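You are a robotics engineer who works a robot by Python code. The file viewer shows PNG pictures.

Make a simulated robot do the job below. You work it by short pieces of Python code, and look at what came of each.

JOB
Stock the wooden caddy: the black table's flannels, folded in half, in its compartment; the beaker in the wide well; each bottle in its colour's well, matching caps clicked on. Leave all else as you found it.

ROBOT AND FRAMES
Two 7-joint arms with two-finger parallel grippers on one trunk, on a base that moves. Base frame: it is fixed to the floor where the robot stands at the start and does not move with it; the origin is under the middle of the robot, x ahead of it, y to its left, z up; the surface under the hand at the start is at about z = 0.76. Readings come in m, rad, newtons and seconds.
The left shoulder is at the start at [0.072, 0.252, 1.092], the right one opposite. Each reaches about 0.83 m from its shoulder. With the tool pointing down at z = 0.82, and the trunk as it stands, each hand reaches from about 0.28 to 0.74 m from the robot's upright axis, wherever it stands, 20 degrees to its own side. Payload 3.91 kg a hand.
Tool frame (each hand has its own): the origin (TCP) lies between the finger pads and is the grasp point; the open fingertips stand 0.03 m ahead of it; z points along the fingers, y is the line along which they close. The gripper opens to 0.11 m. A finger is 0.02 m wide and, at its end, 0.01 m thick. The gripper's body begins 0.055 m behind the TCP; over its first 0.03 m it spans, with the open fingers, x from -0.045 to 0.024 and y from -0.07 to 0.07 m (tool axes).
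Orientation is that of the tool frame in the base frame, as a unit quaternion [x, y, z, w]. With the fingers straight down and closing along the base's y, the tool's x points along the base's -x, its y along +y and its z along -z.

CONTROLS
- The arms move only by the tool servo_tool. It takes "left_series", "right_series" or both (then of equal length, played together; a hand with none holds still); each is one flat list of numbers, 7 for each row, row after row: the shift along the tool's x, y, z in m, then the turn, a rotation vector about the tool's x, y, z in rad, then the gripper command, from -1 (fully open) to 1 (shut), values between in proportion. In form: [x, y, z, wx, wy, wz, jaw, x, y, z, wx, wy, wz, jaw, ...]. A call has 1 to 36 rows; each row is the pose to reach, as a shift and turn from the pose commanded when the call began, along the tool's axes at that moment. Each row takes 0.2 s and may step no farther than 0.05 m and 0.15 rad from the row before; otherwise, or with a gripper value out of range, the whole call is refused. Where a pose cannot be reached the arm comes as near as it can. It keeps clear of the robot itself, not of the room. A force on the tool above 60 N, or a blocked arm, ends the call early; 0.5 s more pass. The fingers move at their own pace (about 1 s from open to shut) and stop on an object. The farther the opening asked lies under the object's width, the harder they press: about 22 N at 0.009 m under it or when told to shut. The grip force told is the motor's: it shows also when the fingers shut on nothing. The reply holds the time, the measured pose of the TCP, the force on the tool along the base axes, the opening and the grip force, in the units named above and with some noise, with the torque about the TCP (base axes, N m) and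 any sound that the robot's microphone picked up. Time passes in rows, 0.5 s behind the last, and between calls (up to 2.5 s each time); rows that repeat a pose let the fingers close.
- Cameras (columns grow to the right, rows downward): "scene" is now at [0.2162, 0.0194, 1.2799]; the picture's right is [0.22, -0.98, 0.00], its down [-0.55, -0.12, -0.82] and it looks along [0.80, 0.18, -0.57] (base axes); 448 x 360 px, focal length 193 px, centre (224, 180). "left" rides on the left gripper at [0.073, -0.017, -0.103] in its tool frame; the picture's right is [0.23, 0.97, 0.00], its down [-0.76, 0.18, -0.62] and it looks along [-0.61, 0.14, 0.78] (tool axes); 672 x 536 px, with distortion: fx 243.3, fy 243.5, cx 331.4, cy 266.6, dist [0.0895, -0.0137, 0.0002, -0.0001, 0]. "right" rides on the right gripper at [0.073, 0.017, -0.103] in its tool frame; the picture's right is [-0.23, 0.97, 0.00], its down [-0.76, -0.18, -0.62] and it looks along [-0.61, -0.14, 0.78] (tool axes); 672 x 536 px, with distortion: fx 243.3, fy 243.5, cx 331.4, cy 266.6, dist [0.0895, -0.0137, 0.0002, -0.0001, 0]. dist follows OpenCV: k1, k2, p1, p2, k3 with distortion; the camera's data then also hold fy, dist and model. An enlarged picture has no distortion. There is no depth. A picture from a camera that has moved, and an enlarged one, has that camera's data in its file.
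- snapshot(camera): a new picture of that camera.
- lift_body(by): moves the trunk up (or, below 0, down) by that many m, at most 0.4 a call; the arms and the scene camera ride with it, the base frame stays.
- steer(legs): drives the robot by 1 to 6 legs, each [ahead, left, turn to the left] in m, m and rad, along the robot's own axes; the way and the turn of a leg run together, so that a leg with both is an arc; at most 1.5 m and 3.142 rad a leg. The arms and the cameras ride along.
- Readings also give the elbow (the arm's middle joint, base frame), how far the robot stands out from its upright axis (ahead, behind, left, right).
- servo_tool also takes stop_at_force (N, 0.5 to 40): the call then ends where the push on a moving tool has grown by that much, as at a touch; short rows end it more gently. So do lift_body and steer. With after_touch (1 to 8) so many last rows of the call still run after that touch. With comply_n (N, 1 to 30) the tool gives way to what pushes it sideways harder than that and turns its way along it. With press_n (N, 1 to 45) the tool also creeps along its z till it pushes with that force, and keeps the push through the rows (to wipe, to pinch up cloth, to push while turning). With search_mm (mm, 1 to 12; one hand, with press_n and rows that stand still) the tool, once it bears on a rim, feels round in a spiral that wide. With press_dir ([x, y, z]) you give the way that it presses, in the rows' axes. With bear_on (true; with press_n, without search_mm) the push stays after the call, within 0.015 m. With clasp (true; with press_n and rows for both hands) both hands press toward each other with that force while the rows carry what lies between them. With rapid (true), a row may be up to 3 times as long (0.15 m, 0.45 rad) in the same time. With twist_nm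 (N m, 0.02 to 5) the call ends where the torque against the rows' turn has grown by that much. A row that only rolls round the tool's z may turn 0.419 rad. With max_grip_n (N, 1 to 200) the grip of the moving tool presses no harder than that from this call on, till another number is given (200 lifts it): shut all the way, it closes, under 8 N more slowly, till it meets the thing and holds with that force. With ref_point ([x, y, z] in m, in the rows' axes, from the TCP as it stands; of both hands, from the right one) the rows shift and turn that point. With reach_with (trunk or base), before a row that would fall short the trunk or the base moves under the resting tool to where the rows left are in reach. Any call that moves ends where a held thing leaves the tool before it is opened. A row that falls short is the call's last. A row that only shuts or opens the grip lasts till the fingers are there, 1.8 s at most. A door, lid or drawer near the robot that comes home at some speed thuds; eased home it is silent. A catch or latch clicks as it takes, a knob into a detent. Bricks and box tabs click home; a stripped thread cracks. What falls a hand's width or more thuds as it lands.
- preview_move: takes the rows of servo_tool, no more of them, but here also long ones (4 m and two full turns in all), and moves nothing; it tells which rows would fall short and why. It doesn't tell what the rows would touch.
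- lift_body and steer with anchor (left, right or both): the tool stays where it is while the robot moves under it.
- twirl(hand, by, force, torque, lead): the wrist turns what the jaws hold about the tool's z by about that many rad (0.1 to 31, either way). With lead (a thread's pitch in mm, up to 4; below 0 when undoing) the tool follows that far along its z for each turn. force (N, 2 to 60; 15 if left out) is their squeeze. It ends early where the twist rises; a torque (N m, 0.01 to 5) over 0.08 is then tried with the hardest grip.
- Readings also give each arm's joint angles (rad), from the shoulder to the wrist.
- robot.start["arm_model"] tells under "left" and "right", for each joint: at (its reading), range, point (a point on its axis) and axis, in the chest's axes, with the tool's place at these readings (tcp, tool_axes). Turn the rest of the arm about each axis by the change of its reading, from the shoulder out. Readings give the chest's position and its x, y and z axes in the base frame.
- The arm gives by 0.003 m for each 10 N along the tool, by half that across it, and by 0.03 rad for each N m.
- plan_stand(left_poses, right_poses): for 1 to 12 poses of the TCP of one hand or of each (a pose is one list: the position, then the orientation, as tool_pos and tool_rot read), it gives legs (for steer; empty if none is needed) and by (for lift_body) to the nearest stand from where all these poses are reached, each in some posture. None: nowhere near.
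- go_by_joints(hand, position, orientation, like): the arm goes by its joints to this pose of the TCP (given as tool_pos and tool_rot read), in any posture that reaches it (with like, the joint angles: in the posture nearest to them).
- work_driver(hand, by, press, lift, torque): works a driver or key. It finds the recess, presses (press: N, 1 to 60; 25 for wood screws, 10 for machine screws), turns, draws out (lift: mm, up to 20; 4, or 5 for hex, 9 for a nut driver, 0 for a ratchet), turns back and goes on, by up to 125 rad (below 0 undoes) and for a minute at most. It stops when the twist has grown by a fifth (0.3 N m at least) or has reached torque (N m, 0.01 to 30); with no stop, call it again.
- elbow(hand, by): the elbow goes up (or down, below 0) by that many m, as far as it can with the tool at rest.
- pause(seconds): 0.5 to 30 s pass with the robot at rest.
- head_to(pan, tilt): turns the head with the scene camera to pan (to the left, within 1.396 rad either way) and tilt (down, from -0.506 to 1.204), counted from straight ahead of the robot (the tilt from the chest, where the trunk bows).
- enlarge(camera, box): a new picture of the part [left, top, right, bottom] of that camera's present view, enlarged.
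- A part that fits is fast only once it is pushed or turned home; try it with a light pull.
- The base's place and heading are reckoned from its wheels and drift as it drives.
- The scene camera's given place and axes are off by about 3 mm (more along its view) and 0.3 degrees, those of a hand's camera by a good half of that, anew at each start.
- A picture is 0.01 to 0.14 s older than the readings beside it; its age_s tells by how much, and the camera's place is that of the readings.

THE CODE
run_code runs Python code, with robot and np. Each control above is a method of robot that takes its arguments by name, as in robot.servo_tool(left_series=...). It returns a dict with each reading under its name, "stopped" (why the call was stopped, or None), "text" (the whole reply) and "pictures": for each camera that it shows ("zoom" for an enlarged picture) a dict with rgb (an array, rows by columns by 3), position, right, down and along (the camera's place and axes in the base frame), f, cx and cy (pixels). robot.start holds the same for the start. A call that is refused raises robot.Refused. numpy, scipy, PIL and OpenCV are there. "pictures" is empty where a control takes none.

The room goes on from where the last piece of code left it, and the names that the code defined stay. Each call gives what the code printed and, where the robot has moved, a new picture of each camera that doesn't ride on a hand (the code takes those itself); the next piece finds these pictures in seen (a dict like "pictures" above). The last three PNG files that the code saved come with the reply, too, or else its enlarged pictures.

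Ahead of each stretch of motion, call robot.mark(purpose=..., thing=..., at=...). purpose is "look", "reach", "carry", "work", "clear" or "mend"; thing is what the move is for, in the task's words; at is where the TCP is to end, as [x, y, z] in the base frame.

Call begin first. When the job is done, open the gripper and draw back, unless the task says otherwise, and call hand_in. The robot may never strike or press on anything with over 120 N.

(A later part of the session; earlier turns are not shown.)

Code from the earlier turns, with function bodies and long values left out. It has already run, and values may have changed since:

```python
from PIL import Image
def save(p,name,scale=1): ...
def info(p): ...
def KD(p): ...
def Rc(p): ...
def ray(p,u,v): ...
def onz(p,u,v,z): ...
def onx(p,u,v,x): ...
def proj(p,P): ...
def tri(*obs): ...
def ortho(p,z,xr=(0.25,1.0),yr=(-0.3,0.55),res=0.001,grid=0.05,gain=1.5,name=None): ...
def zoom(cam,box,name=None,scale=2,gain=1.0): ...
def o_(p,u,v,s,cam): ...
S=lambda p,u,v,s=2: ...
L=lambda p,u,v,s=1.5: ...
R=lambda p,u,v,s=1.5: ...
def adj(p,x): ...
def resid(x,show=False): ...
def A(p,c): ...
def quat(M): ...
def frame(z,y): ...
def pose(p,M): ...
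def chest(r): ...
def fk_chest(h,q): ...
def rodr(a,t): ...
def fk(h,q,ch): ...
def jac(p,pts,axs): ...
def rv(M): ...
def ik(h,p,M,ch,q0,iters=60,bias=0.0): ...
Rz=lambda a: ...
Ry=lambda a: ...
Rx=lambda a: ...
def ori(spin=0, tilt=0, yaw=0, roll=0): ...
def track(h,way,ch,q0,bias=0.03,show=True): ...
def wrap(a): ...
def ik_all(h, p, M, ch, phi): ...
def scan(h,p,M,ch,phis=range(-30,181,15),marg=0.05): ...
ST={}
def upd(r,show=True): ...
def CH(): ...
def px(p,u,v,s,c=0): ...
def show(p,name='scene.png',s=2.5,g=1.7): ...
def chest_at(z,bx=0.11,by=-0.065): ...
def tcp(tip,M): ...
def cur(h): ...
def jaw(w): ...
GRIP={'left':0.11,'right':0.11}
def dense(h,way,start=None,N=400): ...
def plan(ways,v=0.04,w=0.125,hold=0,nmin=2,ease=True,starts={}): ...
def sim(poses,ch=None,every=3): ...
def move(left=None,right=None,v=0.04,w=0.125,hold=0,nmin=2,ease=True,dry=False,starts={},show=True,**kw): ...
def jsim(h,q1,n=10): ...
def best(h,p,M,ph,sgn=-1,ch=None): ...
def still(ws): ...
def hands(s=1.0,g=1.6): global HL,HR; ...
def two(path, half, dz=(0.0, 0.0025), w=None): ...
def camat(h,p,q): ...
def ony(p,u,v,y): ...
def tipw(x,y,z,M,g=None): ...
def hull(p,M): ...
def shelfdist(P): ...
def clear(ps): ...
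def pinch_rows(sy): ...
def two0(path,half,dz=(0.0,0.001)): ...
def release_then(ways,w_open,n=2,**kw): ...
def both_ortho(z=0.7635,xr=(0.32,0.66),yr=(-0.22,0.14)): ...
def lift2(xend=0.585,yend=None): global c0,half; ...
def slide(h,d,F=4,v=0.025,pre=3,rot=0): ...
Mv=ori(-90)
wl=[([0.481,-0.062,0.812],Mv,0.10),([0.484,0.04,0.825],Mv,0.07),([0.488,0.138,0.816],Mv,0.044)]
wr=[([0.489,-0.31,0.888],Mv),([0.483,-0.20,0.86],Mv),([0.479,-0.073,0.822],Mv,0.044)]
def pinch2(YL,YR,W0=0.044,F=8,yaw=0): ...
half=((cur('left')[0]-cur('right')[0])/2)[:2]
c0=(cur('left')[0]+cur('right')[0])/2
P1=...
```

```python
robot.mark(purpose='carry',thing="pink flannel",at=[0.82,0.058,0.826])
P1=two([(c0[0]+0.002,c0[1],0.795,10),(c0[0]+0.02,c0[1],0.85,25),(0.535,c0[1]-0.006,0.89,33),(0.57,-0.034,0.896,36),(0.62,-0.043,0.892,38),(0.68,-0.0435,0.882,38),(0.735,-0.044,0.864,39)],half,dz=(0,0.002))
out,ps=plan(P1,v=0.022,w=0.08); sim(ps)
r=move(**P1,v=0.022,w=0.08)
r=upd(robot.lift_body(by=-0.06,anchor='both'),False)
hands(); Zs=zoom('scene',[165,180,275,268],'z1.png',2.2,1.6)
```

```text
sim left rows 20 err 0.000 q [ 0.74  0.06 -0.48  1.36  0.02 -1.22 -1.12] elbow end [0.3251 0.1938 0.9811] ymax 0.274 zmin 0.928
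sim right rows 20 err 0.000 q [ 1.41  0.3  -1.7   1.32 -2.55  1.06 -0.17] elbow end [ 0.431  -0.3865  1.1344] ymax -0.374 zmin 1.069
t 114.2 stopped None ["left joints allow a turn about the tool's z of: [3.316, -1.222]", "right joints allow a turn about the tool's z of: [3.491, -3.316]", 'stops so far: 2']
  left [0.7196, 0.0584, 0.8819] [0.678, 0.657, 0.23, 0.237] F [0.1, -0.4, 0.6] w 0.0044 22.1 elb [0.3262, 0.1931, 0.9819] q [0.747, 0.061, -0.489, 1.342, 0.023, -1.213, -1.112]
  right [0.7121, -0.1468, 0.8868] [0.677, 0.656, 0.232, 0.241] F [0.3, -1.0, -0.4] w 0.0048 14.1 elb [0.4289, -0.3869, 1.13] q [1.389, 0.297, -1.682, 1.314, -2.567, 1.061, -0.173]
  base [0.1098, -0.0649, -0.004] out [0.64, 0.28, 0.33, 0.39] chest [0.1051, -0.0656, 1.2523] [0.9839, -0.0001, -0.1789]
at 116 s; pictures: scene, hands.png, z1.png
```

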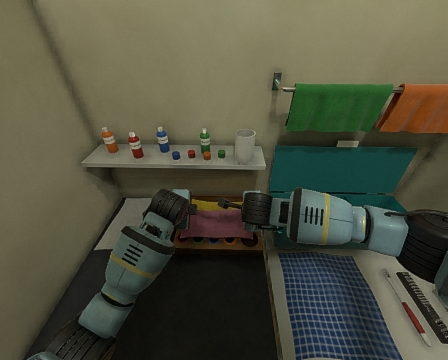

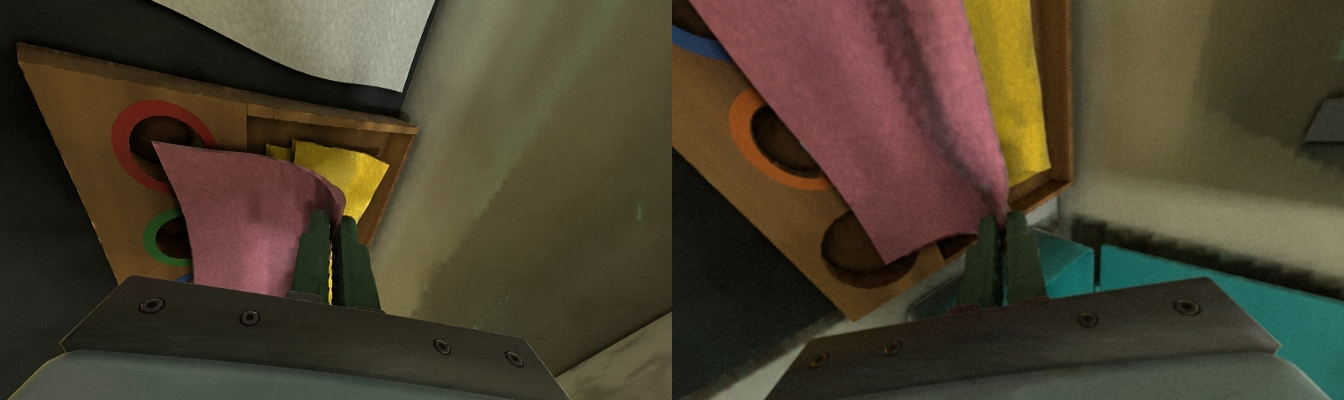

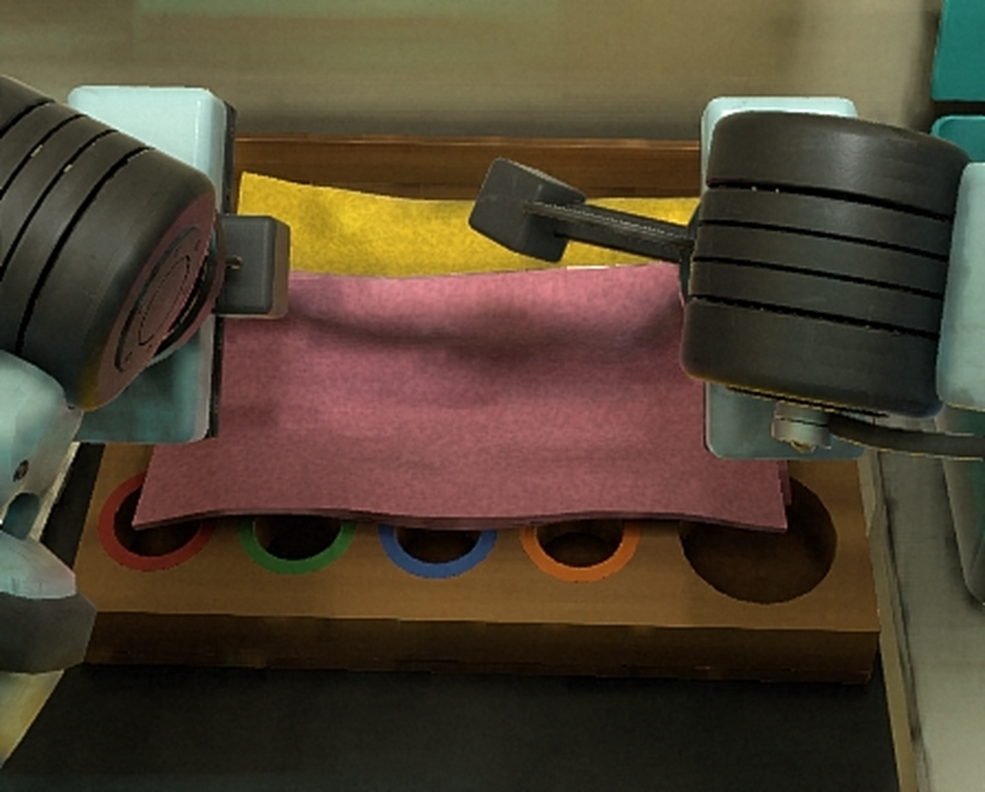

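```python
P3=two([(0.782,-0.045,0.843,40),(0.817,-0.0455,0.822,40),(0.834,-0.046,0.802,38)],half,dz=(0,0.002))
clear(plan(P3,v=0.015)[1])
r=move(**P3,v=0.015,w=0.08)
hands(); Zs=zoom('scene',[165,180,275,268],'z1.png',2.2,1.6)
both_ortho(0.781,(0.70,0.90),(-0.21,0.12))
```

```text
left shelf-wrist 0.028 shelf-body 0.038 body zmin 0.826 y range 0.012 0.155
right shelf-wrist 0.027 shelf-body 0.036 body zmin 0.828 y range -0.194 -0.050
t 118.2 stopped None ["left joints allow a turn about the tool's z of: [2.618, -1.92]", "right joints allow a turn about the tool's z of: [3.665, -2.793]", 'stops so far: 2']
  left [0.8188, 0.0569, 0.8252] [0.679, 0.657, 0.228, 0.235] F [-0.4, -0.8, 0.8] w 0.0044 22.0 elb [0.4118, 0.1671, 0.963] q [1.152, -0.019, -0.445, 0.983, 0.051, -1.079, -1.176]
  right [0.812, -0.149, 0.8258] [0.679, 0.659, 0.226, 0.232] F [0.1, -0.9, -0.3] w 0.0048 14.6 elb [0.4731, -0.34, 1.0649] q [1.592, 0.157, -1.592, 0.935, -2.429, 0.923, -0.442]
  base [0.1098, -0.0649, -0.004] out [0.74, 0.28, 0.31, 0.34] chest [0.1425, -0.0655, 1.1903] [0.9281, -0.0001, -0.3722]
at 118 s; pictures: scene, hands.png, z1.png, o1.png
```

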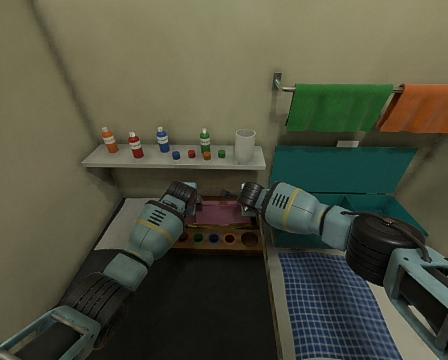

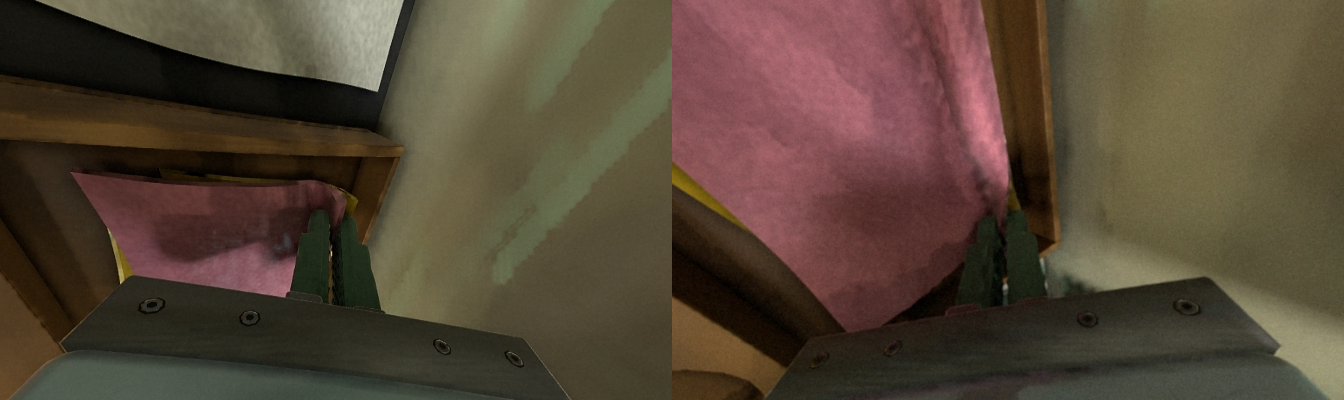

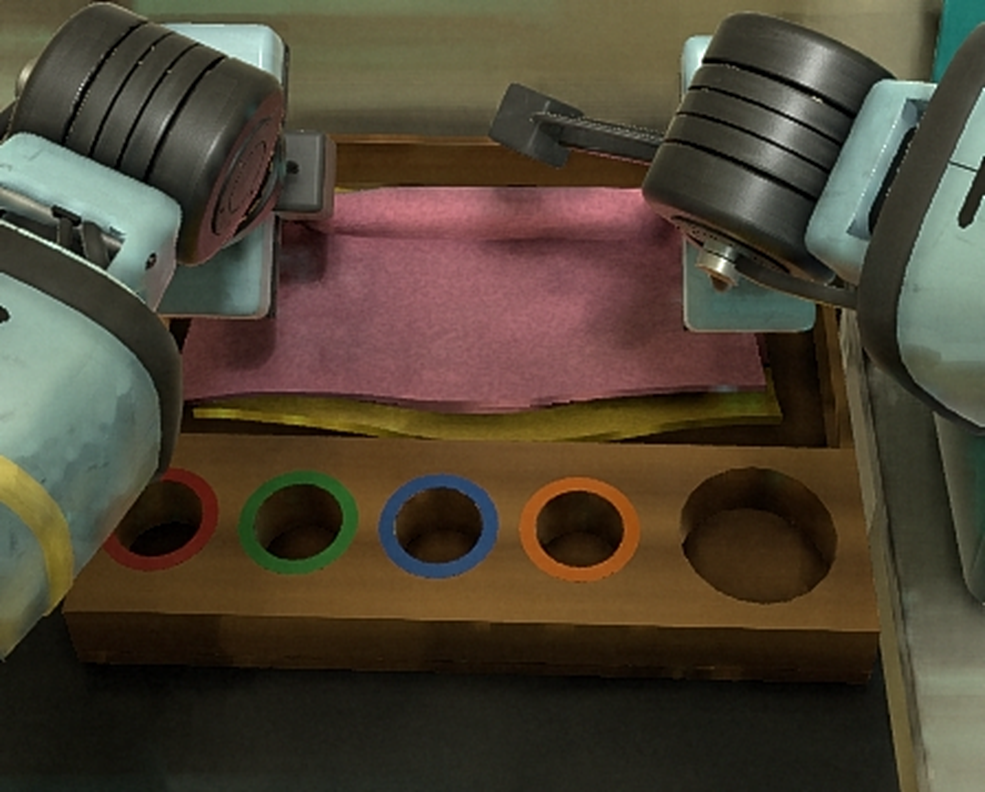

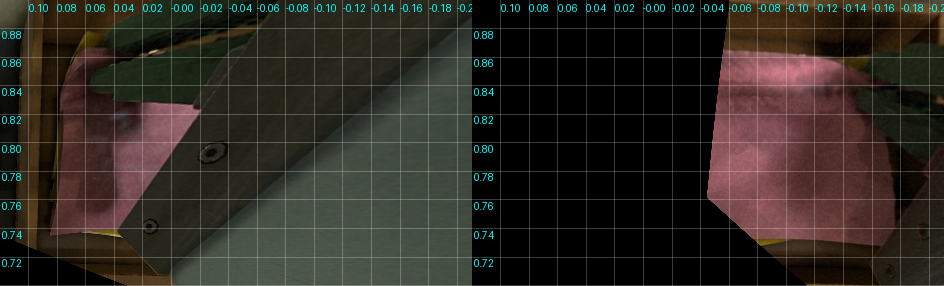

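```python
a=zoom('left',[50,120,250,260],'z1.png',1.5,2.2); b=zoom('left',[230,130,400,260],'z2.png',1.5,2.0); c=zoom('right',[100,200,330,380],'z3.png',1.5,2.2)
```

```text
at 118 s; pictures: z1.png, z2.png, z3.png
```

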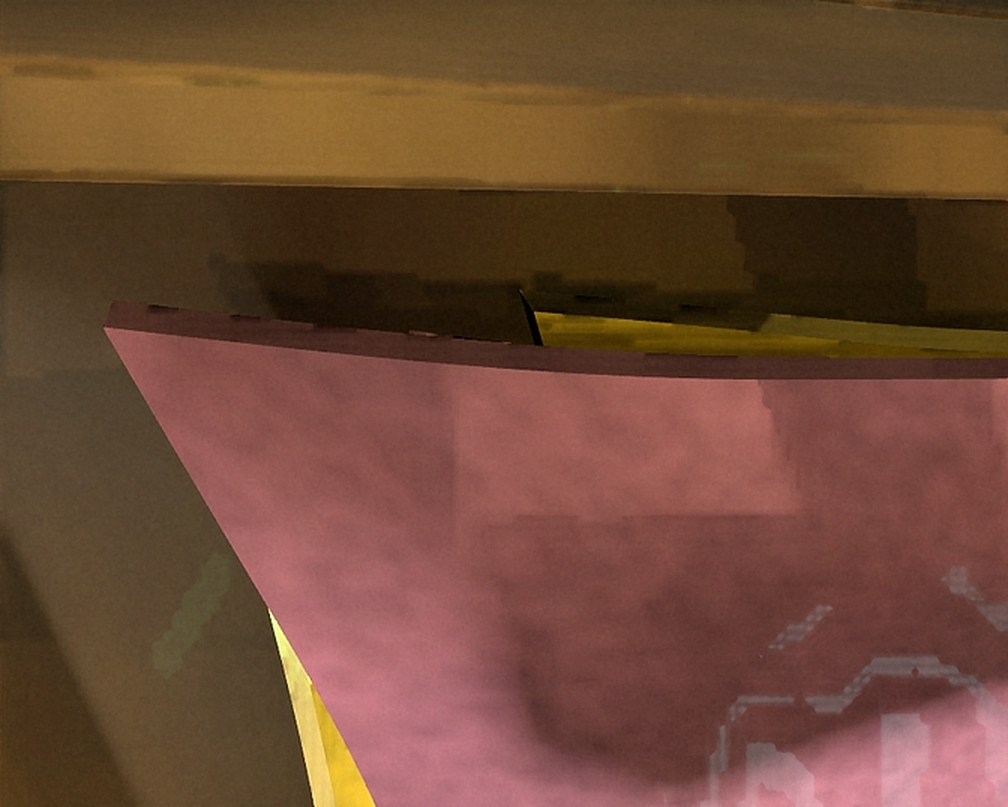

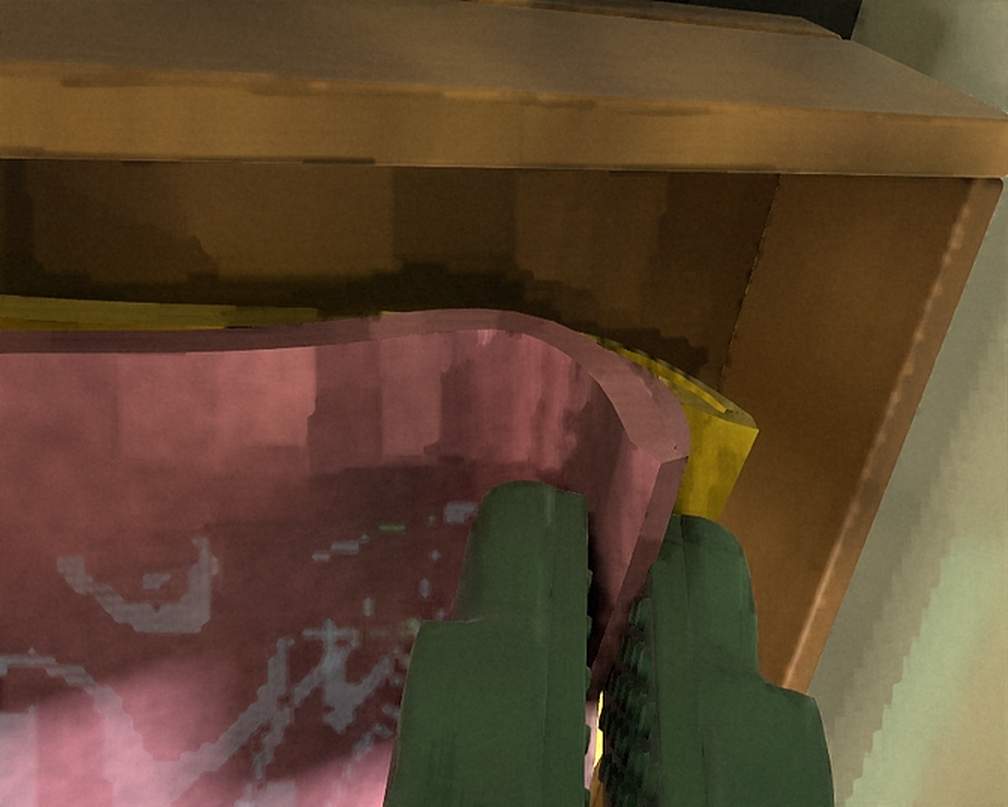

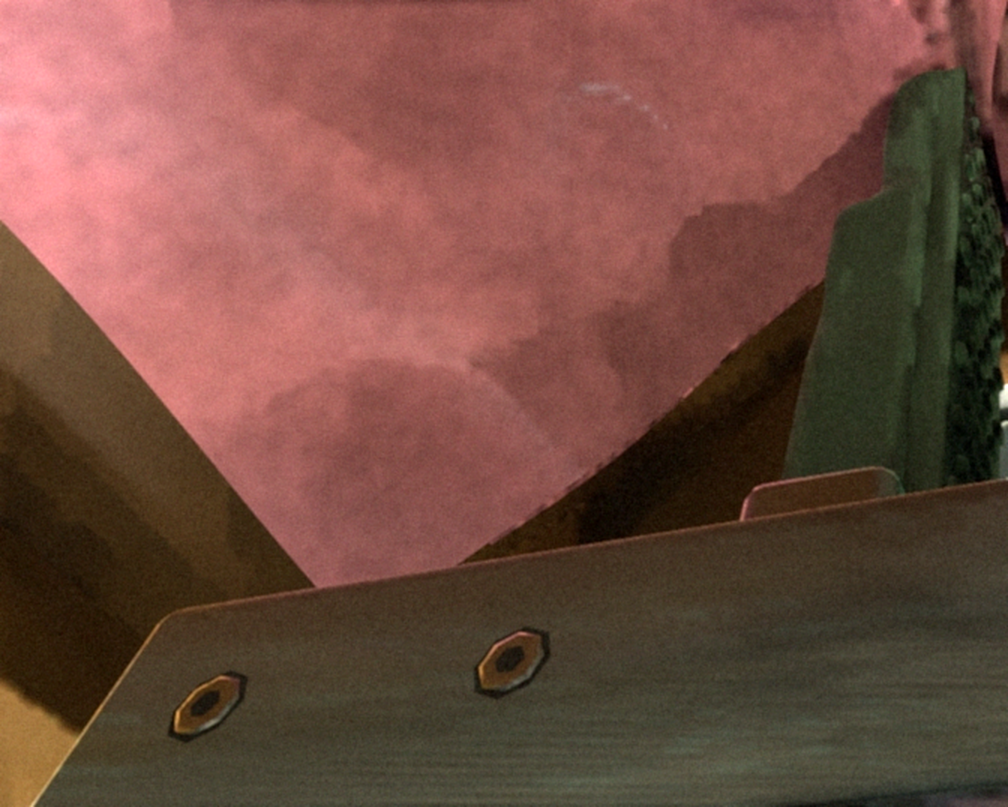

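```python
robot.mark(purpose='clear',thing="pink flannel",at=[0.68,0.09,0.89])
P4=two([(0.833,-0.046,0.804,38,0.02),(0.818,-0.046,0.823,38,0.026),(0.765,-0.046,0.858,35,0.035),(0.70,-0.046,0.862,28,0.044)],half,dz=(0,0.002))
P4['left'][-1]=tipw(0.70,0.10,0.855,ori(-100,26),0.06); P4['right'][-1]=tipw(0.69,-0.19,0.865,ori(-90,28),0.044)
r=release_then(P4,0.018,n=2,v=0.022,w=0.08)
hands(); Zs=zoom('scene',[165,180,275,268],'z1.png',2.2,1.6)
both_ortho(0.781,(0.70,0.90),(-0.21,0.12))
Mg=ori(-135)
for z in (1.2376,1.25):
  c2=chest_at(z)
  for ph in (10,25):
    try: q=best('left',[0.70,0.215,0.793],Mg,ph,-1,c2)[0]
    except Exception: print(z,ph,'no'); continue
    print(z,ph); track('left',[([0.70,0.215,0.793],Mg),([0.56,0.219,0.793],Mg),([0.426,0.2235,0.793],Mg),([0.418,-0.02,0.793],Mg),([0.484,0.12,0.815],ori(-90))],c2,q,bias=0)
```

```text
t 121.3 stopped None ["left joints allow a turn about the tool's z of: [2.443, -1.571]", "right joints allow a turn about the tool's z of: [3.84, -3.142]", 'stops so far: 2']
  left [0.6872, 0.1016, 0.8824] [0.757, 0.614, 0.169, 0.147] F [-0.1, -0.5, 0.0] w 0.0582 0.1 elb [0.3578, 0.2301, 0.9161] q [0.935, 0.168, -0.419, 1.695, 0.209, -1.712, -1.335]
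  right [0.6761, -0.1887, 0.8923] [0.698, 0.674, 0.168, 0.173] F [0.2, -0.8, -0.3] w 0.0435 0.0 elb [0.4502, -0.46, 1.0951] q [1.658, 0.531, -1.55, 1.724, -2.313, 1.337, -0.255]
  base [0.1098, -0.0649, -0.004] out [0.63, 0.28, 0.36, 0.46] chest [0.1426, -0.0654, 1.1902] [0.928, -0.0001, -0.3726]
1.2376 10
left [0.7   0.215 0.793] err 0.000 [ 1.02  0.1  -0.13  0.78  0.16 -1.55 -2.37] elbow [0.39 0.22 1.02] ymax 0.22
left [0.56  0.219 0.793] err 0.000 [ 0.52  0.17 -0.08  1.59  0.19 -1.86 -2.3 ] elbow [0.26 0.24 0.92] ymax 0.24
left [0.426  0.2235 0.793 ] err 0.000 [ 0.12  0.2  -0.02  2.06  0.21 -1.92 -2.27] elbow [0.13 0.25 0.91] ymax 0.25
left [ 0.418 -0.02   0.793] err 0.000 [ 0.2  -0.17 -0.51  1.87 -0.18 -1.92 -1.94] elbow [0.15 0.12 0.91] ymax 0.24
left [0.484 0.12  0.815] err 0.000 [ 0.31 -0.22 -0.03  1.91 -0.23 -1.98 -1.65] elbow [0.19 0.11 0.91] ymax 0.12
1.2376 25
left [0.7   0.215 0.793] err 0.000 [ 1.05  0.19 -0.37  0.78  0.4  -1.52 -2.27] elbow [0.4  0.24 1.02] ymax 0.24
left [0.56  0.219 0.793] err 0.000 [ 0.56  0.36 -0.3   1.59  0.44 -1.79 -2.09] elbow [0.26 0.3  0.94] ymax 0.30
left [0.426  0.2235 0.793 ] err 0.000 [ 0.15  0.47 -0.22  2.06  0.45 -1.83 -1.98] elbow [0.14 0.33 0.93] ymax 0.33
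left [ 0.418 -0.02   0.793] err 0.000 [ 0.33  0.02 -0.69  1.87  0.07 -1.93 -1.68] elbow [0.19 0.17 0.9 ] ymax 0.32
left [0.484 0.12  0.815] err 0.000 [ 0.39  0.17 -0.35  1.91  0.23 -1.98 -1.18] elbow [0.21 0.23 0.91] ymax 0.23
1.25 10
left [0.7   0.215 0.793] err 0.000 [ 1.03  0.09 -0.13  0.67  0.16 -1.48 -2.38] elbow [0.4  0.21 1.04] ymax 0.21
left [0.56  0.219 0.793] err 0.000 [ 0.5   0.16 -0.09  1.54  0.19 -1.81 -2.3 ] elbow [0.26 0.24 0.94] ymax 0.24
left [0.426  0.2235 0.793 ] err 0.000 [ 0.1   0.2  -0.03  2.01  0.2  -1.88 -2.27] elbow [0.13 0.25 0.92] ymax 0.25
left [ 0.418 -0.02   0.793] err 0.000 [ 0.18 -0.17 -0.5   1.83 -0.18 -1.87 -1.94] elbow [0.15 0.12 0.92] ymax 0.24
left [0.484 0.12  0.815] err 0.000 [ 0.29 -0.19 -0.04  1.87 -0.2  -1.94 -1.62] elbow [0.19 0.12 0.92] ymax 0.12
1.25 25
left [0.7   0.215 0.793] err 0.000 [ 1.05  0.17 -0.38  0.67  0.4  -1.46 -2.29] elbow [0.4  0.23 1.05] ymax 0.23
left [0.56  0.219 0.793] err 0.000 [ 0.54  0.36 -0.32  1.54  0.43 -1.75 -2.1 ] elbow [0.26 0.29 0.96] ymax 0.29
left [0.426  0.2235 0.793 ] err 0.000 [ 0.14  0.47 -0.24  2.01  0.44 -1.79 -1.99] elbow [0.14 0.33 0.94] ymax 0.33
left [ 0.418 -0.02   0.793] err 0.000 [ 0.31  0.02 -0.68  1.83  0.07 -1.89 -1.68] elbow [0.19 0.17 0.92] ymax 0.32
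left [0.484 0.12  0.815] err 0.000 [ 0.32  0.03 -0.23  1.87  0.06 -1.96 -1.35] elbow [0.2  0.19 0.92] ymax 0.19
at 121 s; pictures: scene, hands.png, z1.png, o1.png
```

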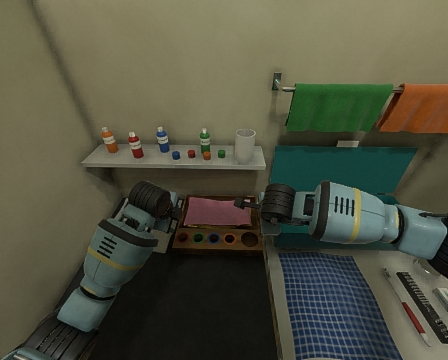

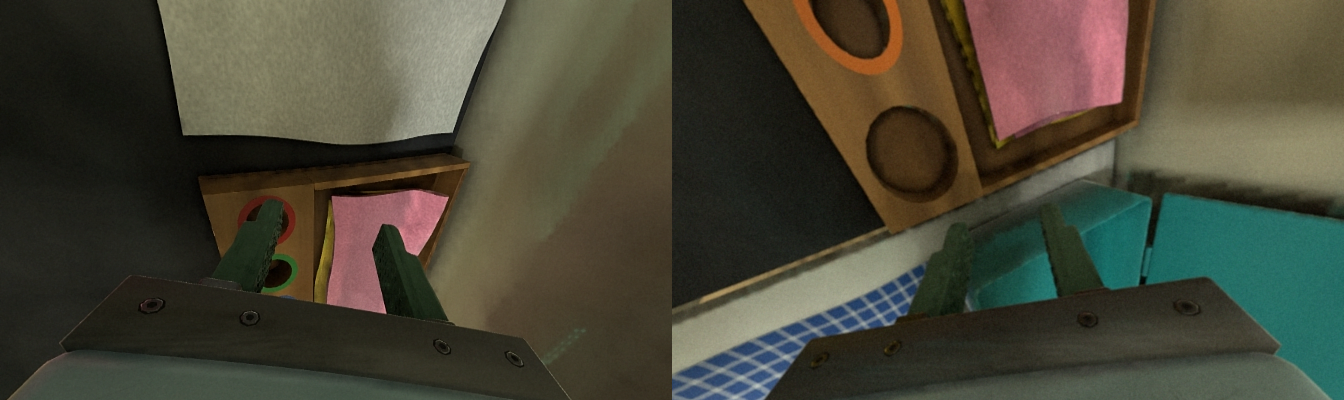

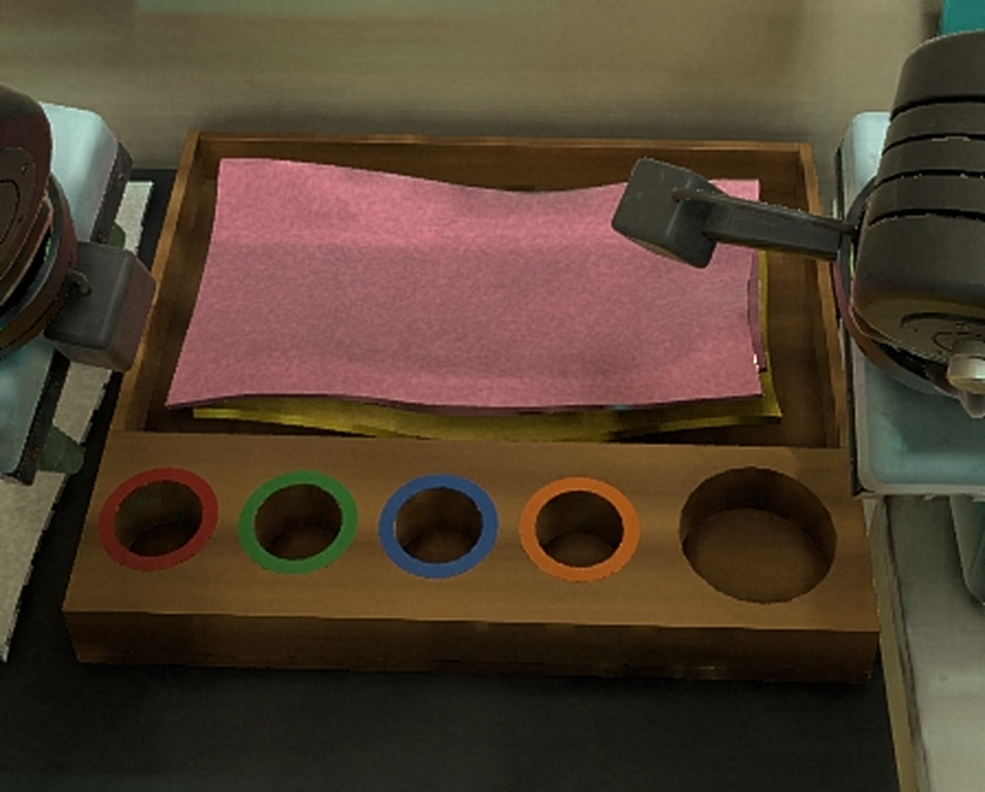

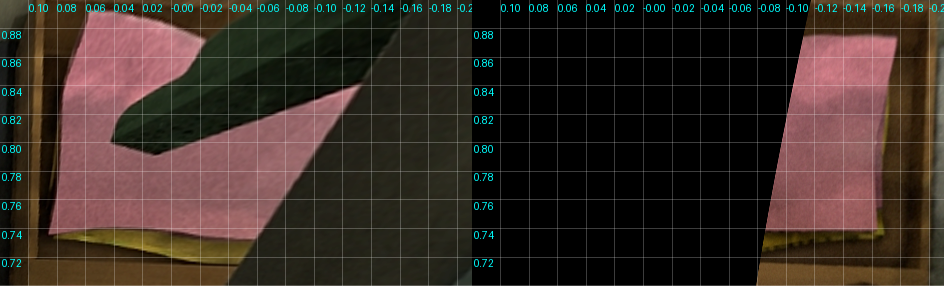

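```python
robot.mark(purpose='reach',thing="grey flannel",at=[0.70,0.212,0.793])
r=upd(robot.lift_body(by=0.05),False)
wl=[([0.683,0.17,0.875],ori(-120,12),0.09),([0.698,0.212,0.82],ori(-135,1),0.10),([0.698,0.212,0.7975],Mg,0.10)]
wr=[([0.58,-0.20,0.91],ori(-90,14)),([0.50,-0.21,0.875],ori(-90,2)),([0.485,-0.21,0.865],ori(-90,0))]
ps=move(left=wl,right=wr,v=0.03,dry=True); clear(ps)
q=np.array(ST['left_joint angles'])
for p,M,_ in ps['left']: q,e,pts=ik('left',p,M,CH(),q)
track('left',[([0.56,0.216,0.793],Mg),([0.424,0.2205,0.793],Mg),([0.417,0.01,0.793],Mg),([0.484,0.15,0.815],ori(-90))],CH(),q,bias=0);
```

```text
sim left rows 9 err 0.000 q [ 1.12  0.3  -0.77  0.74  0.75 -1.43 -2.15] elbow end [0.4009 0.2638 1.0533] ymax 0.301 zmin 1.011
sim right rows 9 err 0.000 q [ 1.24  0.65 -1.48  1.94 -2.07  1.5  -0.25] elbow end [ 0.3752 -0.4961  1.0921] ymax -0.450 zmin 1.092
every row is in reach
left shelf-wrist 0.030 shelf-body 0.036 body zmin 0.852 y range 0.051 0.305
right shelf-wrist 0.149 shelf-body 0.072 body zmin 0.920 y range -0.257 -0.094
left [0.56  0.216 0.793] err 0.000 [ 0.72  0.62 -0.72  1.56  0.77 -1.58 -1.82] elbow [0.29 0.36 1.  ] ymax 0.36
left [0.424  0.2205 0.793 ] err 0.000 [ 0.38  0.85 -0.68  2.03  0.74 -1.55 -1.6 ] elbow [0.19 0.42 1.01] ymax 0.42
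left [0.417 0.01  0.793] err 0.000 [ 0.55  0.32 -0.96  1.91  0.46 -1.81 -1.34] elbow [0.25 0.27 0.94] ymax 0.41
left [0.484 0.15  0.815] err 0.000 [ 0.47  0.45 -0.54  1.9   0.53 -1.84 -0.96] elbow [0.23 0.32 0.95] ymax 0.32
at 123 s; pictures: scene
```

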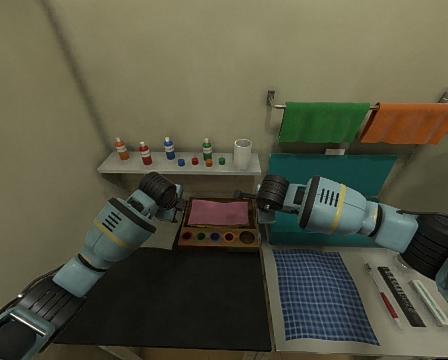

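```python
def after(q,ps):
    for p,M,_ in ps: q,e,pts=ik('left',p,M,CH(),q)
    return q
SL=[([0.424,0.2205,0.793],Mg),([0.417,0.01,0.793],Mg)]
print(ST['left_elbow'])
for ph in (12,18,24):
    o=best('left',*cur('left'),ph); print(ph,o[1],o[0]); track('left',SL,CH(),after(o[0],ps['left']),bias=0)
```

```text
[0.362, 0.2701, 1.0092]
12 [0.3384 0.193  0.9743] [ 0.7983  0.0466 -0.3041  1.5602  0.0918 -1.6611 -1.4706]
left [0.424  0.2205 0.793 ] err 0.000 [ 0.15  0.47 -0.24  2.03  0.45 -1.81 -1.97] elbow [0.14 0.33 0.94] ymax 0.33
left [0.417 0.01  0.793] err 0.000 [ 0.3   0.08 -0.65  1.91  0.12 -1.91 -1.7 ] elbow [0.18 0.2  0.91] ymax 0.32
18 [0.3435 0.213  0.9795] [ 0.8222  0.1133 -0.3831  1.5602  0.17   -1.6512 -1.3947]
left [0.424  0.2205 0.793 ] err 0.000 [ 0.18  0.57 -0.33  2.03  0.53 -1.76 -1.87] elbow [0.15 0.36 0.95] ymax 0.36
left [0.417 0.01  0.793] err 0.000 [ 0.35  0.15 -0.72  1.91  0.21 -1.9  -1.61] elbow [0.2  0.22 0.91] ymax 0.34
24 [0.349  0.2322 0.9869] [ 0.8517  0.178  -0.4644  1.5602  0.2472 -1.6354 -1.3199]
left [0.424  0.2205 0.793 ] err 0.000 [ 0.23  0.67 -0.43  2.03  0.61 -1.7  -1.78] elbow [0.16 0.38 0.97] ymax 0.38
left [0.417 0.01  0.793] err 0.000 [ 0.41  0.21 -0.79  1.91  0.29 -1.88 -1.52] elbow [0.22 0.23 0.92] ymax 0.37
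at 123 s; pictures: none, as the robot has not moved
```

```python
pg=np.array([0.697,0.211,0.828])
o=best('left',pg,Mg,15); print(o); jsim('left',o[0],5)
track('left',[([0.698,0.212,0.793],Mg)]+SL,CH(),o[0],bias=0)
def goj(h,p,M,q): return upd(robot.go_by_joints(hand=h,position=[float(x) for x in p],orientation=[float(x) for x in quat(M)],like=[float(x) for x in q]))
r=goj('left',pg,Mg,o[0])
wl=[([0.698,0.212,0.822],Mg,0.09),([0.698,0.212,0.808],Mg,0.10),([0.698,0.212,0.7975],Mg,0.10)]
r=move(left=wl,right=wr,v=0.035)
hands(); track('left',SL,CH(),np.array(ST['left_joint angles']),bias=0);
```

```text
(array([ 1.013 ,  0.1364, -0.2092,  0.873 ,  0.2441, -1.6391, -2.3165]), array([0.3888, 0.2255, 1.0261]), np.float64(0.36806878852577296))
0.0 tcp [0.69 0.1  0.93] z [ 0.44 -0.01 -0.9 ] elbow [0.36 0.27 1.01] wrist [0.6 0.1 1.1]
0.2 tcp [0.71 0.13 0.92] z [ 0.38  0.03 -0.92] elbow [0.37 0.26 1.01] wrist [0.63 0.13 1.09]
0.4 tcp [0.72 0.16 0.9 ] z [ 0.31  0.05 -0.95] elbow [0.37 0.25 1.02] wrist [0.66 0.15 1.08]
0.6 tcp [0.72 0.19 0.88] z [ 0.22  0.06 -0.97] elbow [0.38 0.24 1.02] wrist [0.68 0.18 1.07]
0.8 tcp [0.71 0.2  0.86] z [ 0.11  0.04 -0.99] elbow [0.38 0.23 1.02] wrist [0.69 0.2  1.04]
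1.0 tcp [0.7  0.21 0.83] z [-0. -0. -1.] elbow [0.39 0.23 1.03] wrist [0.7  0.21 1.02]
left [0.698 0.212 0.793] err 0.000 [ 1.03  0.12 -0.22  0.72  0.24 -1.51 -2.34] elbow [0.39 0.22 1.03] ymax 0.22
left [0.424  0.2205 0.793 ] err 0.000 [ 0.11  0.28 -0.09  2.03  0.28 -1.88 -2.17] elbow [0.13 0.28 0.92] ymax 0.28
left [0.417 0.01  0.793] err 0.000 [ 0.21 -0.05 -0.52  1.91 -0.05 -1.92 -1.89] elbow [0.16 0.15 0.91] ymax 0.26
t 124.7 stopped None ['stops so far: 2']
  left [0.6967, 0.2104, 0.8279] [0.93, 0.368, 0.001, 0.003] F [0.1, -0.2, 0.0] w 0.0582 0.1 elb [0.388, 0.228, 1.026] q [1.012, 0.147, -0.229, 0.876, 0.269, -1.634, -2.307]
  right [0.6759, -0.1883, 0.9417] [0.698, 0.674, 0.168, 0.173] F [0.2, -1.0, -0.1] w 0.0435 0.0 elb [0.4229, -0.446, 1.131] q [1.428, 0.483, -1.445, 1.595, -2.346, 1.333, -0.372]
  base [0.1098, -0.0649, -0.004] out [0.65, 0.28, 0.36, 0.45] chest [0.1135, -0.0656, 1.2426] [0.9752, -0.0001, -0.2214]
t 127.0 stopped None ["left joints allow a turn about the tool's z of: [0.698, -5.76]", "right joints allow a turn about the tool's z of: [3.665, -2.967]", 'stops so far: 2']
  left [0.6985, 0.2135, 0.7973] [0.93, 0.368, -0.002, -0.002] F [-0.1, -0.5, 0.5] w 0.1002 0.2 elb [0.3948, 0.2233, 1.0339] q [1.042, 0.133, -0.243, 0.719, 0.265, -1.52, -2.33]
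  right [0.4847, -0.2102, 0.865] [0.717, 0.697, 0.0, 0.002] F [0.4, -0.2, 0.5] w 0.0435 0.1 elb [0.374, -0.496, 1.0912] q [1.236, 0.653, -1.477, 1.946, -2.077, 1.503, -0.25]
  base [0.1098, -0.0649, -0.004] out [0.65, 0.28, 0.37, 0.5] chest [0.1136, -0.0656, 1.2427] [0.9752, -0.0001, -0.2214]
left [0.424  0.2205 0.793 ] err 0.000 [ 0.12  0.31 -0.11  2.03  0.31 -1.87 -2.14] elbow [0.13 0.29 0.92] ymax 0.29
left [0.417 0.01  0.793] err 0.000 [ 0.22 -0.03 -0.54  1.9  -0.03 -1.92 -1.86] elbow [0.16 0.16 0.91] ymax 0.27
at 127 s; pictures: scene, hands.png
```

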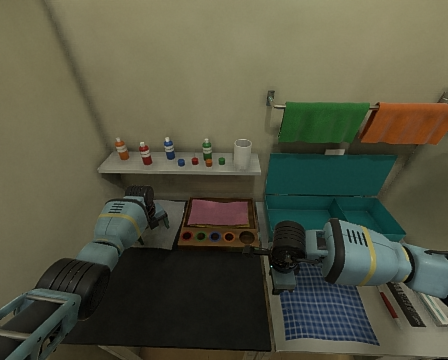

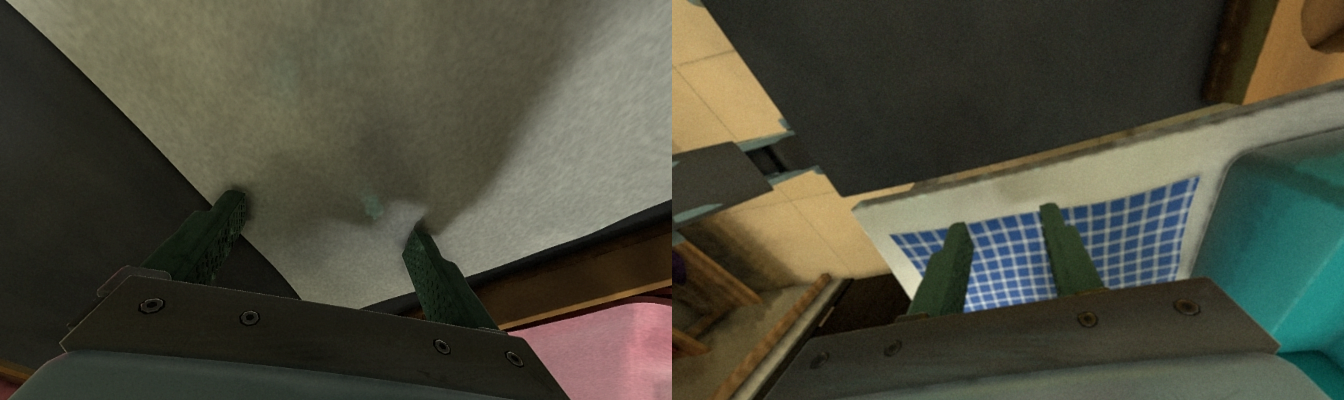

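```python
robot.mark(purpose='work',thing="grey flannel",at=[0.426,0.221,0.793])
r=slide('left',[-0.272,0.008],F=4,v=0.022)
hands(); Zs=zoom('scene',[50,200,250,360],'z1.png',2.2,1.6)
```

```text
t 131.0 stopped None ["left joints allow a turn about the tool's z of: [1.571, -1.396]", 'stops so far: 2']
  left [0.4279, 0.2203, 0.7925] [0.928, 0.371, 0.005, 0.001] F [4.2, 0.2, 4.1] w 0.1006 1.7 elb [0.1329, 0.2989, 0.924] q [0.129, 0.36, -0.154, 2.026, 0.349, -1.845, -2.082]
  right [0.485, -0.2102, 0.8651] [0.717, 0.697, 0.0, 0.002] F [0.2, -0.2, 0.5] w 0.0435 0.0 elb [0.374, -0.496, 1.0912] q [1.236, 0.653, -1.477, 1.946, -2.077, 1.503, -0.25]
  base [0.1098, -0.0649, -0.004] out [0.43, 0.28, 0.43, 0.5] chest [0.1137, -0.0656, 1.2427] [0.9752, -0.0001, -0.2215]
at 131 s; pictures: scene, hands.png, z1.png
```

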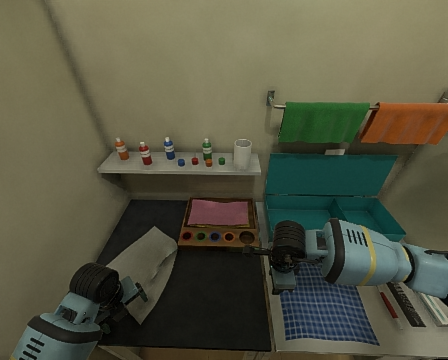

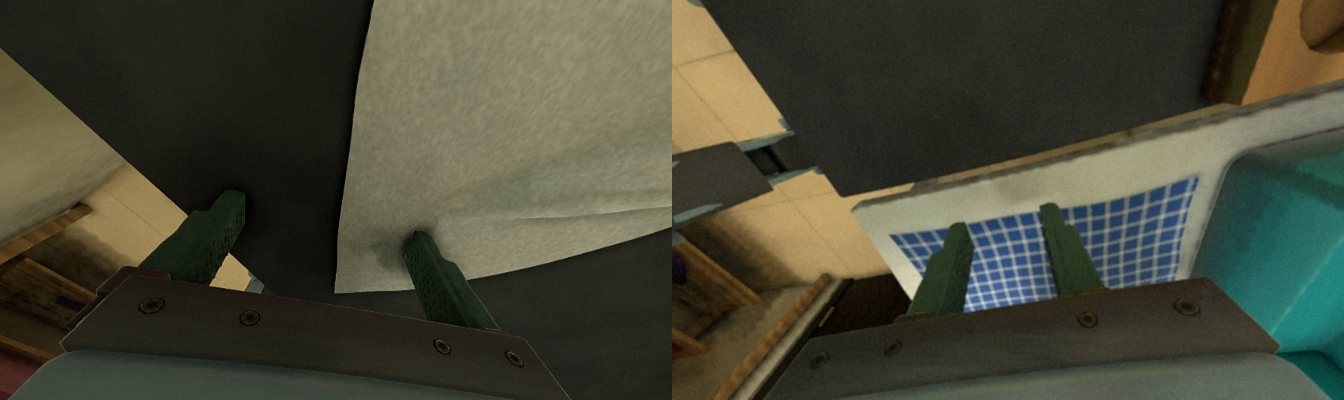

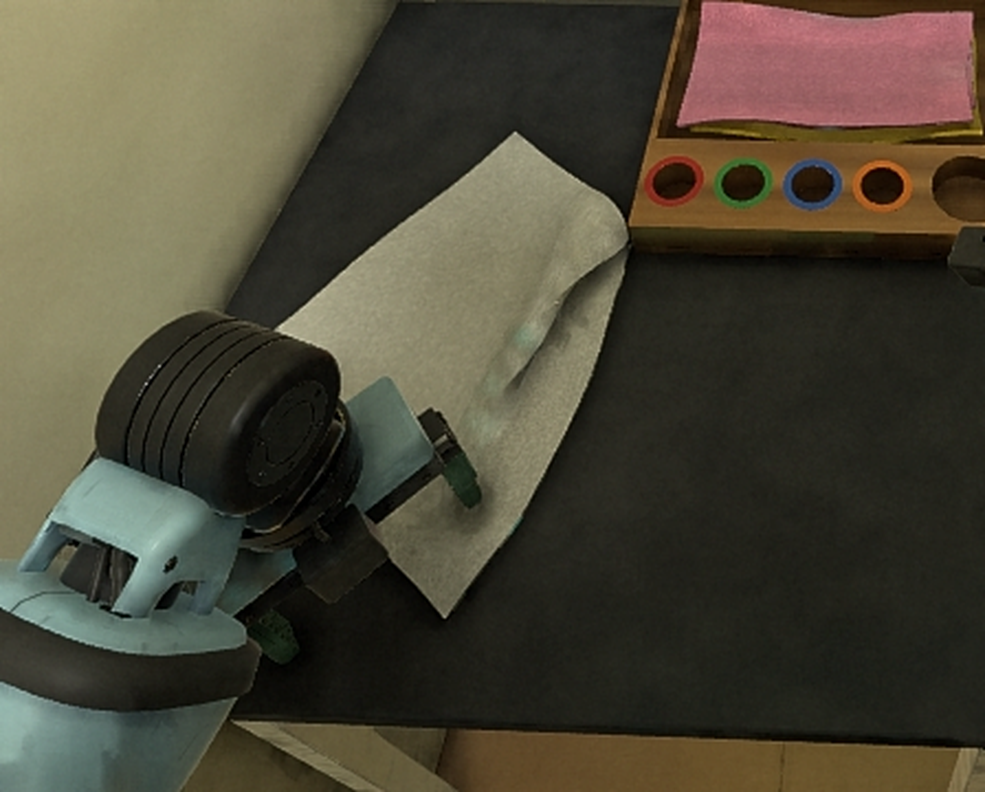

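```python
Zg=zoom('scene',[95,215,205,335],'z1.png',2.2,1.7)
ortho(A(Zg,0),0.7635,xr=(0.34,0.80),yr=(-0.02,0.44),res=0.0007,grid=0.02,name='o1.png'); x1=np.array(Image.open('o1.png'))
ortho(HL,0.7635,xr=(0.34,0.80),yr=(-0.02,0.44),res=0.0007,grid=0.02,name='o1.png'); x2=np.array(Image.open('o1.png'))
Image.fromarray(np.hstack([x1,x2])).save('o1.png')
for n,(u,v) in dict(red=(675,181),wideL=(882,185)).items(): print(n,onz(*px(Zs,u,v,2.2),0.7954))
```

```text
red [0.6752 0.0799 0.7954]
wideL [ 0.6713 -0.0816  0.7954]
at 131 s; pictures: z1.png, o1.png
```

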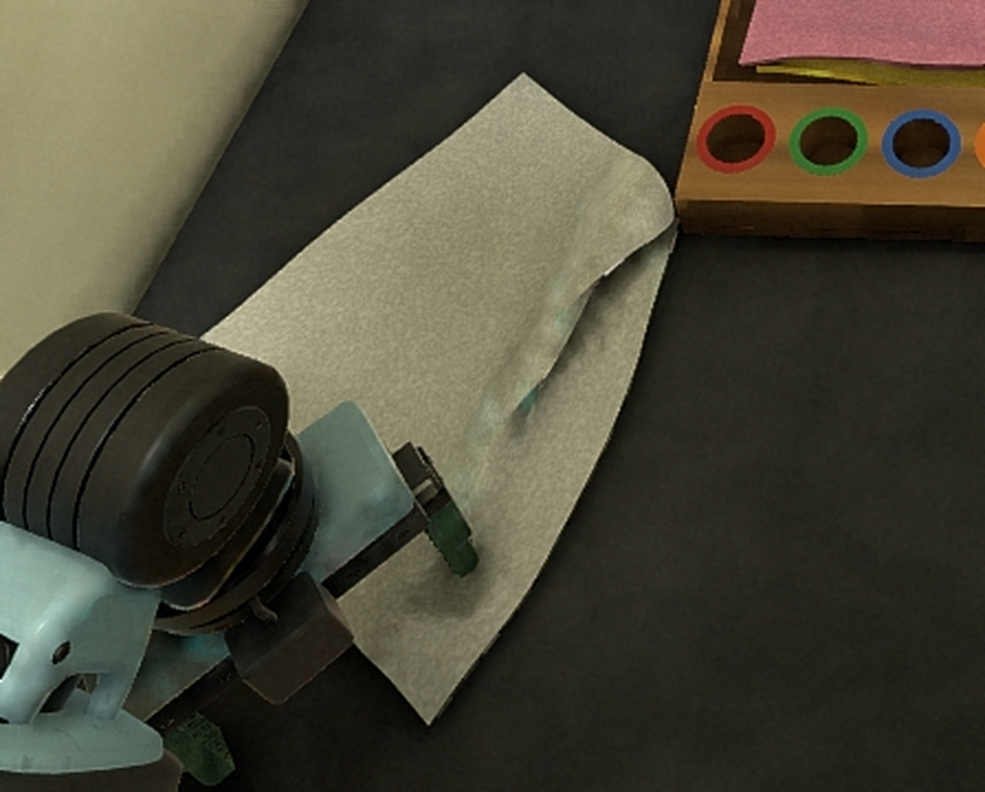

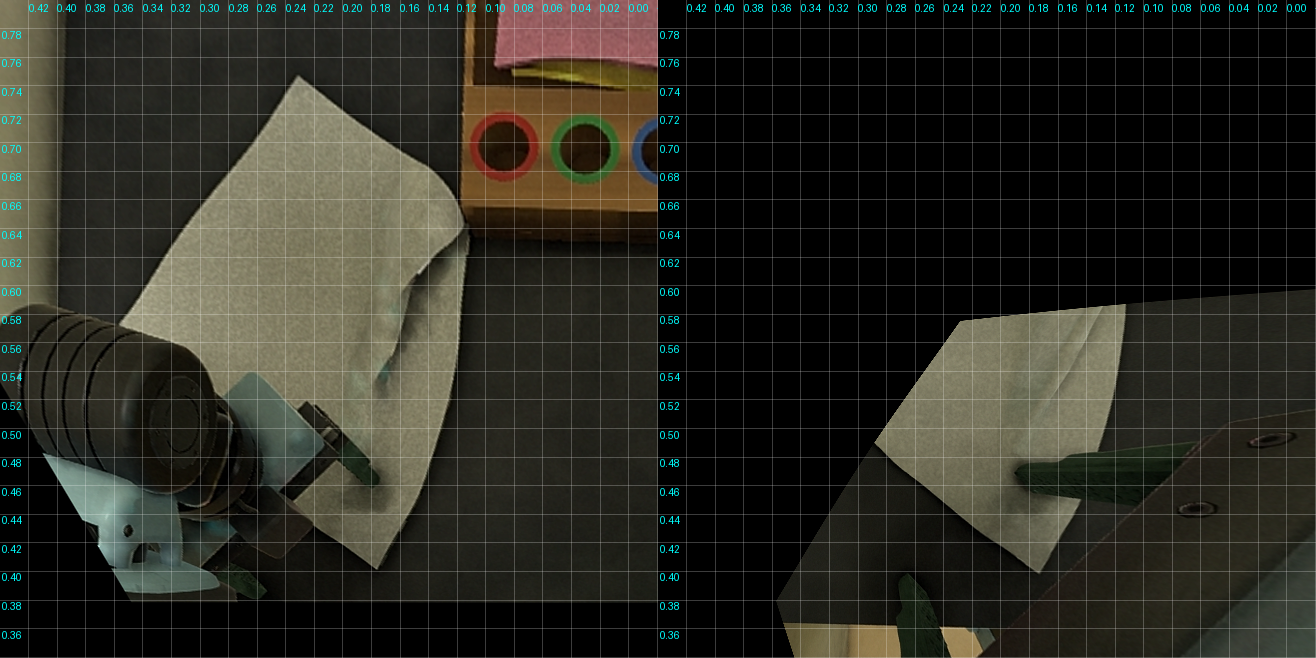

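```python
def tract(path,c,th,h0,cc=0.0965,half_=0.126):
    c=np.array(c,float); R2=lambda a:np.array([[np.cos(a),-np.sin(a)],[np.sin(a),np.cos(a)]])
    rb=R2(-th)@(np.array(h0)-c); h=np.array(h0,float); pen=0; out=[]
    sq=np.array([[-1,-1],[1,-1],[1,1],[-1,1]])*half_
    for p in path:
        n=int(np.linalg.norm(p-h)/0.003)+1; d=(np.array(p)-h)/n
        for _ in range(n):
            r=R2(th)@rb; th+=(r[0]*d[1]-r[1]*d[0])/(cc*cc+r@r); h=h+d; c=h-R2(th)@rb
            C=c+sq@R2(th).T; E=np.vstack([np.linspace(C[i],C[(i+1)%4],30) for i in range(4)])
            pen=max(pen,np.minimum(E[:,0]-0.632,0.109-E[:,1]).max())
        print(np.round(h,3),'centre',np.round(c,3),'yaw %.0f'%np.degrees(th),'caddy pen %.3f'%pen,'xmin %.3f'%C[:,0].min())
    return c,th
for path in ([(0.50,0.055),(0.485,0.02),(0.50,-0.03),(0.515,-0.055)],[(0.50,0.06),(0.47,0.03),(0.48,-0.01),(0.525,-0.055)]):
    tract([np.array(p) for p in path],(0.573,0.203),np.radians(-36),(0.556,0.083)); print()
Mq=ori(-110)
track('left',[([0.44,0.21,0.815],Mg),([0.575,0.137,0.81],Mq),([0.575,0.137,0.793],Mq),([0.50,0.058,0.793],ori(-125)),([0.48,0.02,0.793],ori(-122)),([0.52,-0.055,0.793],ori(-108))],CH(),np.array(ST['left_joint angles']),bias=0);
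```

```text
[0.5   0.055] centre [0.545 0.168] yaw -50 caddy pen 0.018 xmin 0.367
[0.485 0.02 ] centre [0.53  0.132] yaw -50 caddy pen 0.029 xmin 0.353
[ 0.5  -0.03] centre [0.528 0.088] yaw -41 caddy pen 0.042 xmin 0.350
[ 0.515 -0.055] centre [0.531 0.065] yaw -36 caddy pen 0.050 xmin 0.356

[0.5  0.06] centre [0.545 0.172] yaw -50 caddy pen 0.015 xmin 0.368
[0.47 0.03] centre [0.524 0.139] yaw -54 caddy pen 0.027 xmin 0.348
[ 0.48 -0.01] centre [0.52  0.104] yaw -47 caddy pen 0.035 xmin 0.342
[ 0.525 -0.055] centre [0.533 0.066] yaw -32 caddy pen 0.047 xmin 0.360

left [0.44  0.21  0.815] err 0.000 [ 0.2   0.34 -0.17  2.04  0.36 -1.93 -2.07] elbow [0.15 0.29 0.92] ymax 0.29
left [0.575 0.137 0.81 ] err 0.000 [ 0.59  0.06 -0.22  1.53  0.14 -1.87 -1.72] elbow [0.28 0.2  0.94] ymax 0.28
left [0.575 0.137 0.793] err 0.000 [ 0.58  0.06 -0.22  1.48  0.14 -1.82 -1.73] elbow [0.28 0.2  0.94] ymax 0.20
left [0.5   0.058 0.793] err 0.000 [ 0.42  0.02 -0.41  1.71  0.1  -1.88 -1.78] elbow [0.23 0.18 0.92] ymax 0.20
left [0.48  0.02  0.793] err 0.000 [ 0.38 -0.05 -0.47  1.73  0.03 -1.89 -1.68] elbow [0.21 0.16 0.91] ymax 0.17
left [ 0.52  -0.055  0.793] err 0.000 [ 0.52 -0.25 -0.46  1.43 -0.09 -1.81 -1.43] elbow [0.25 0.09 0.94] ymax 0.13
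at 131 s; pictures: none, as the robot has not moved
```

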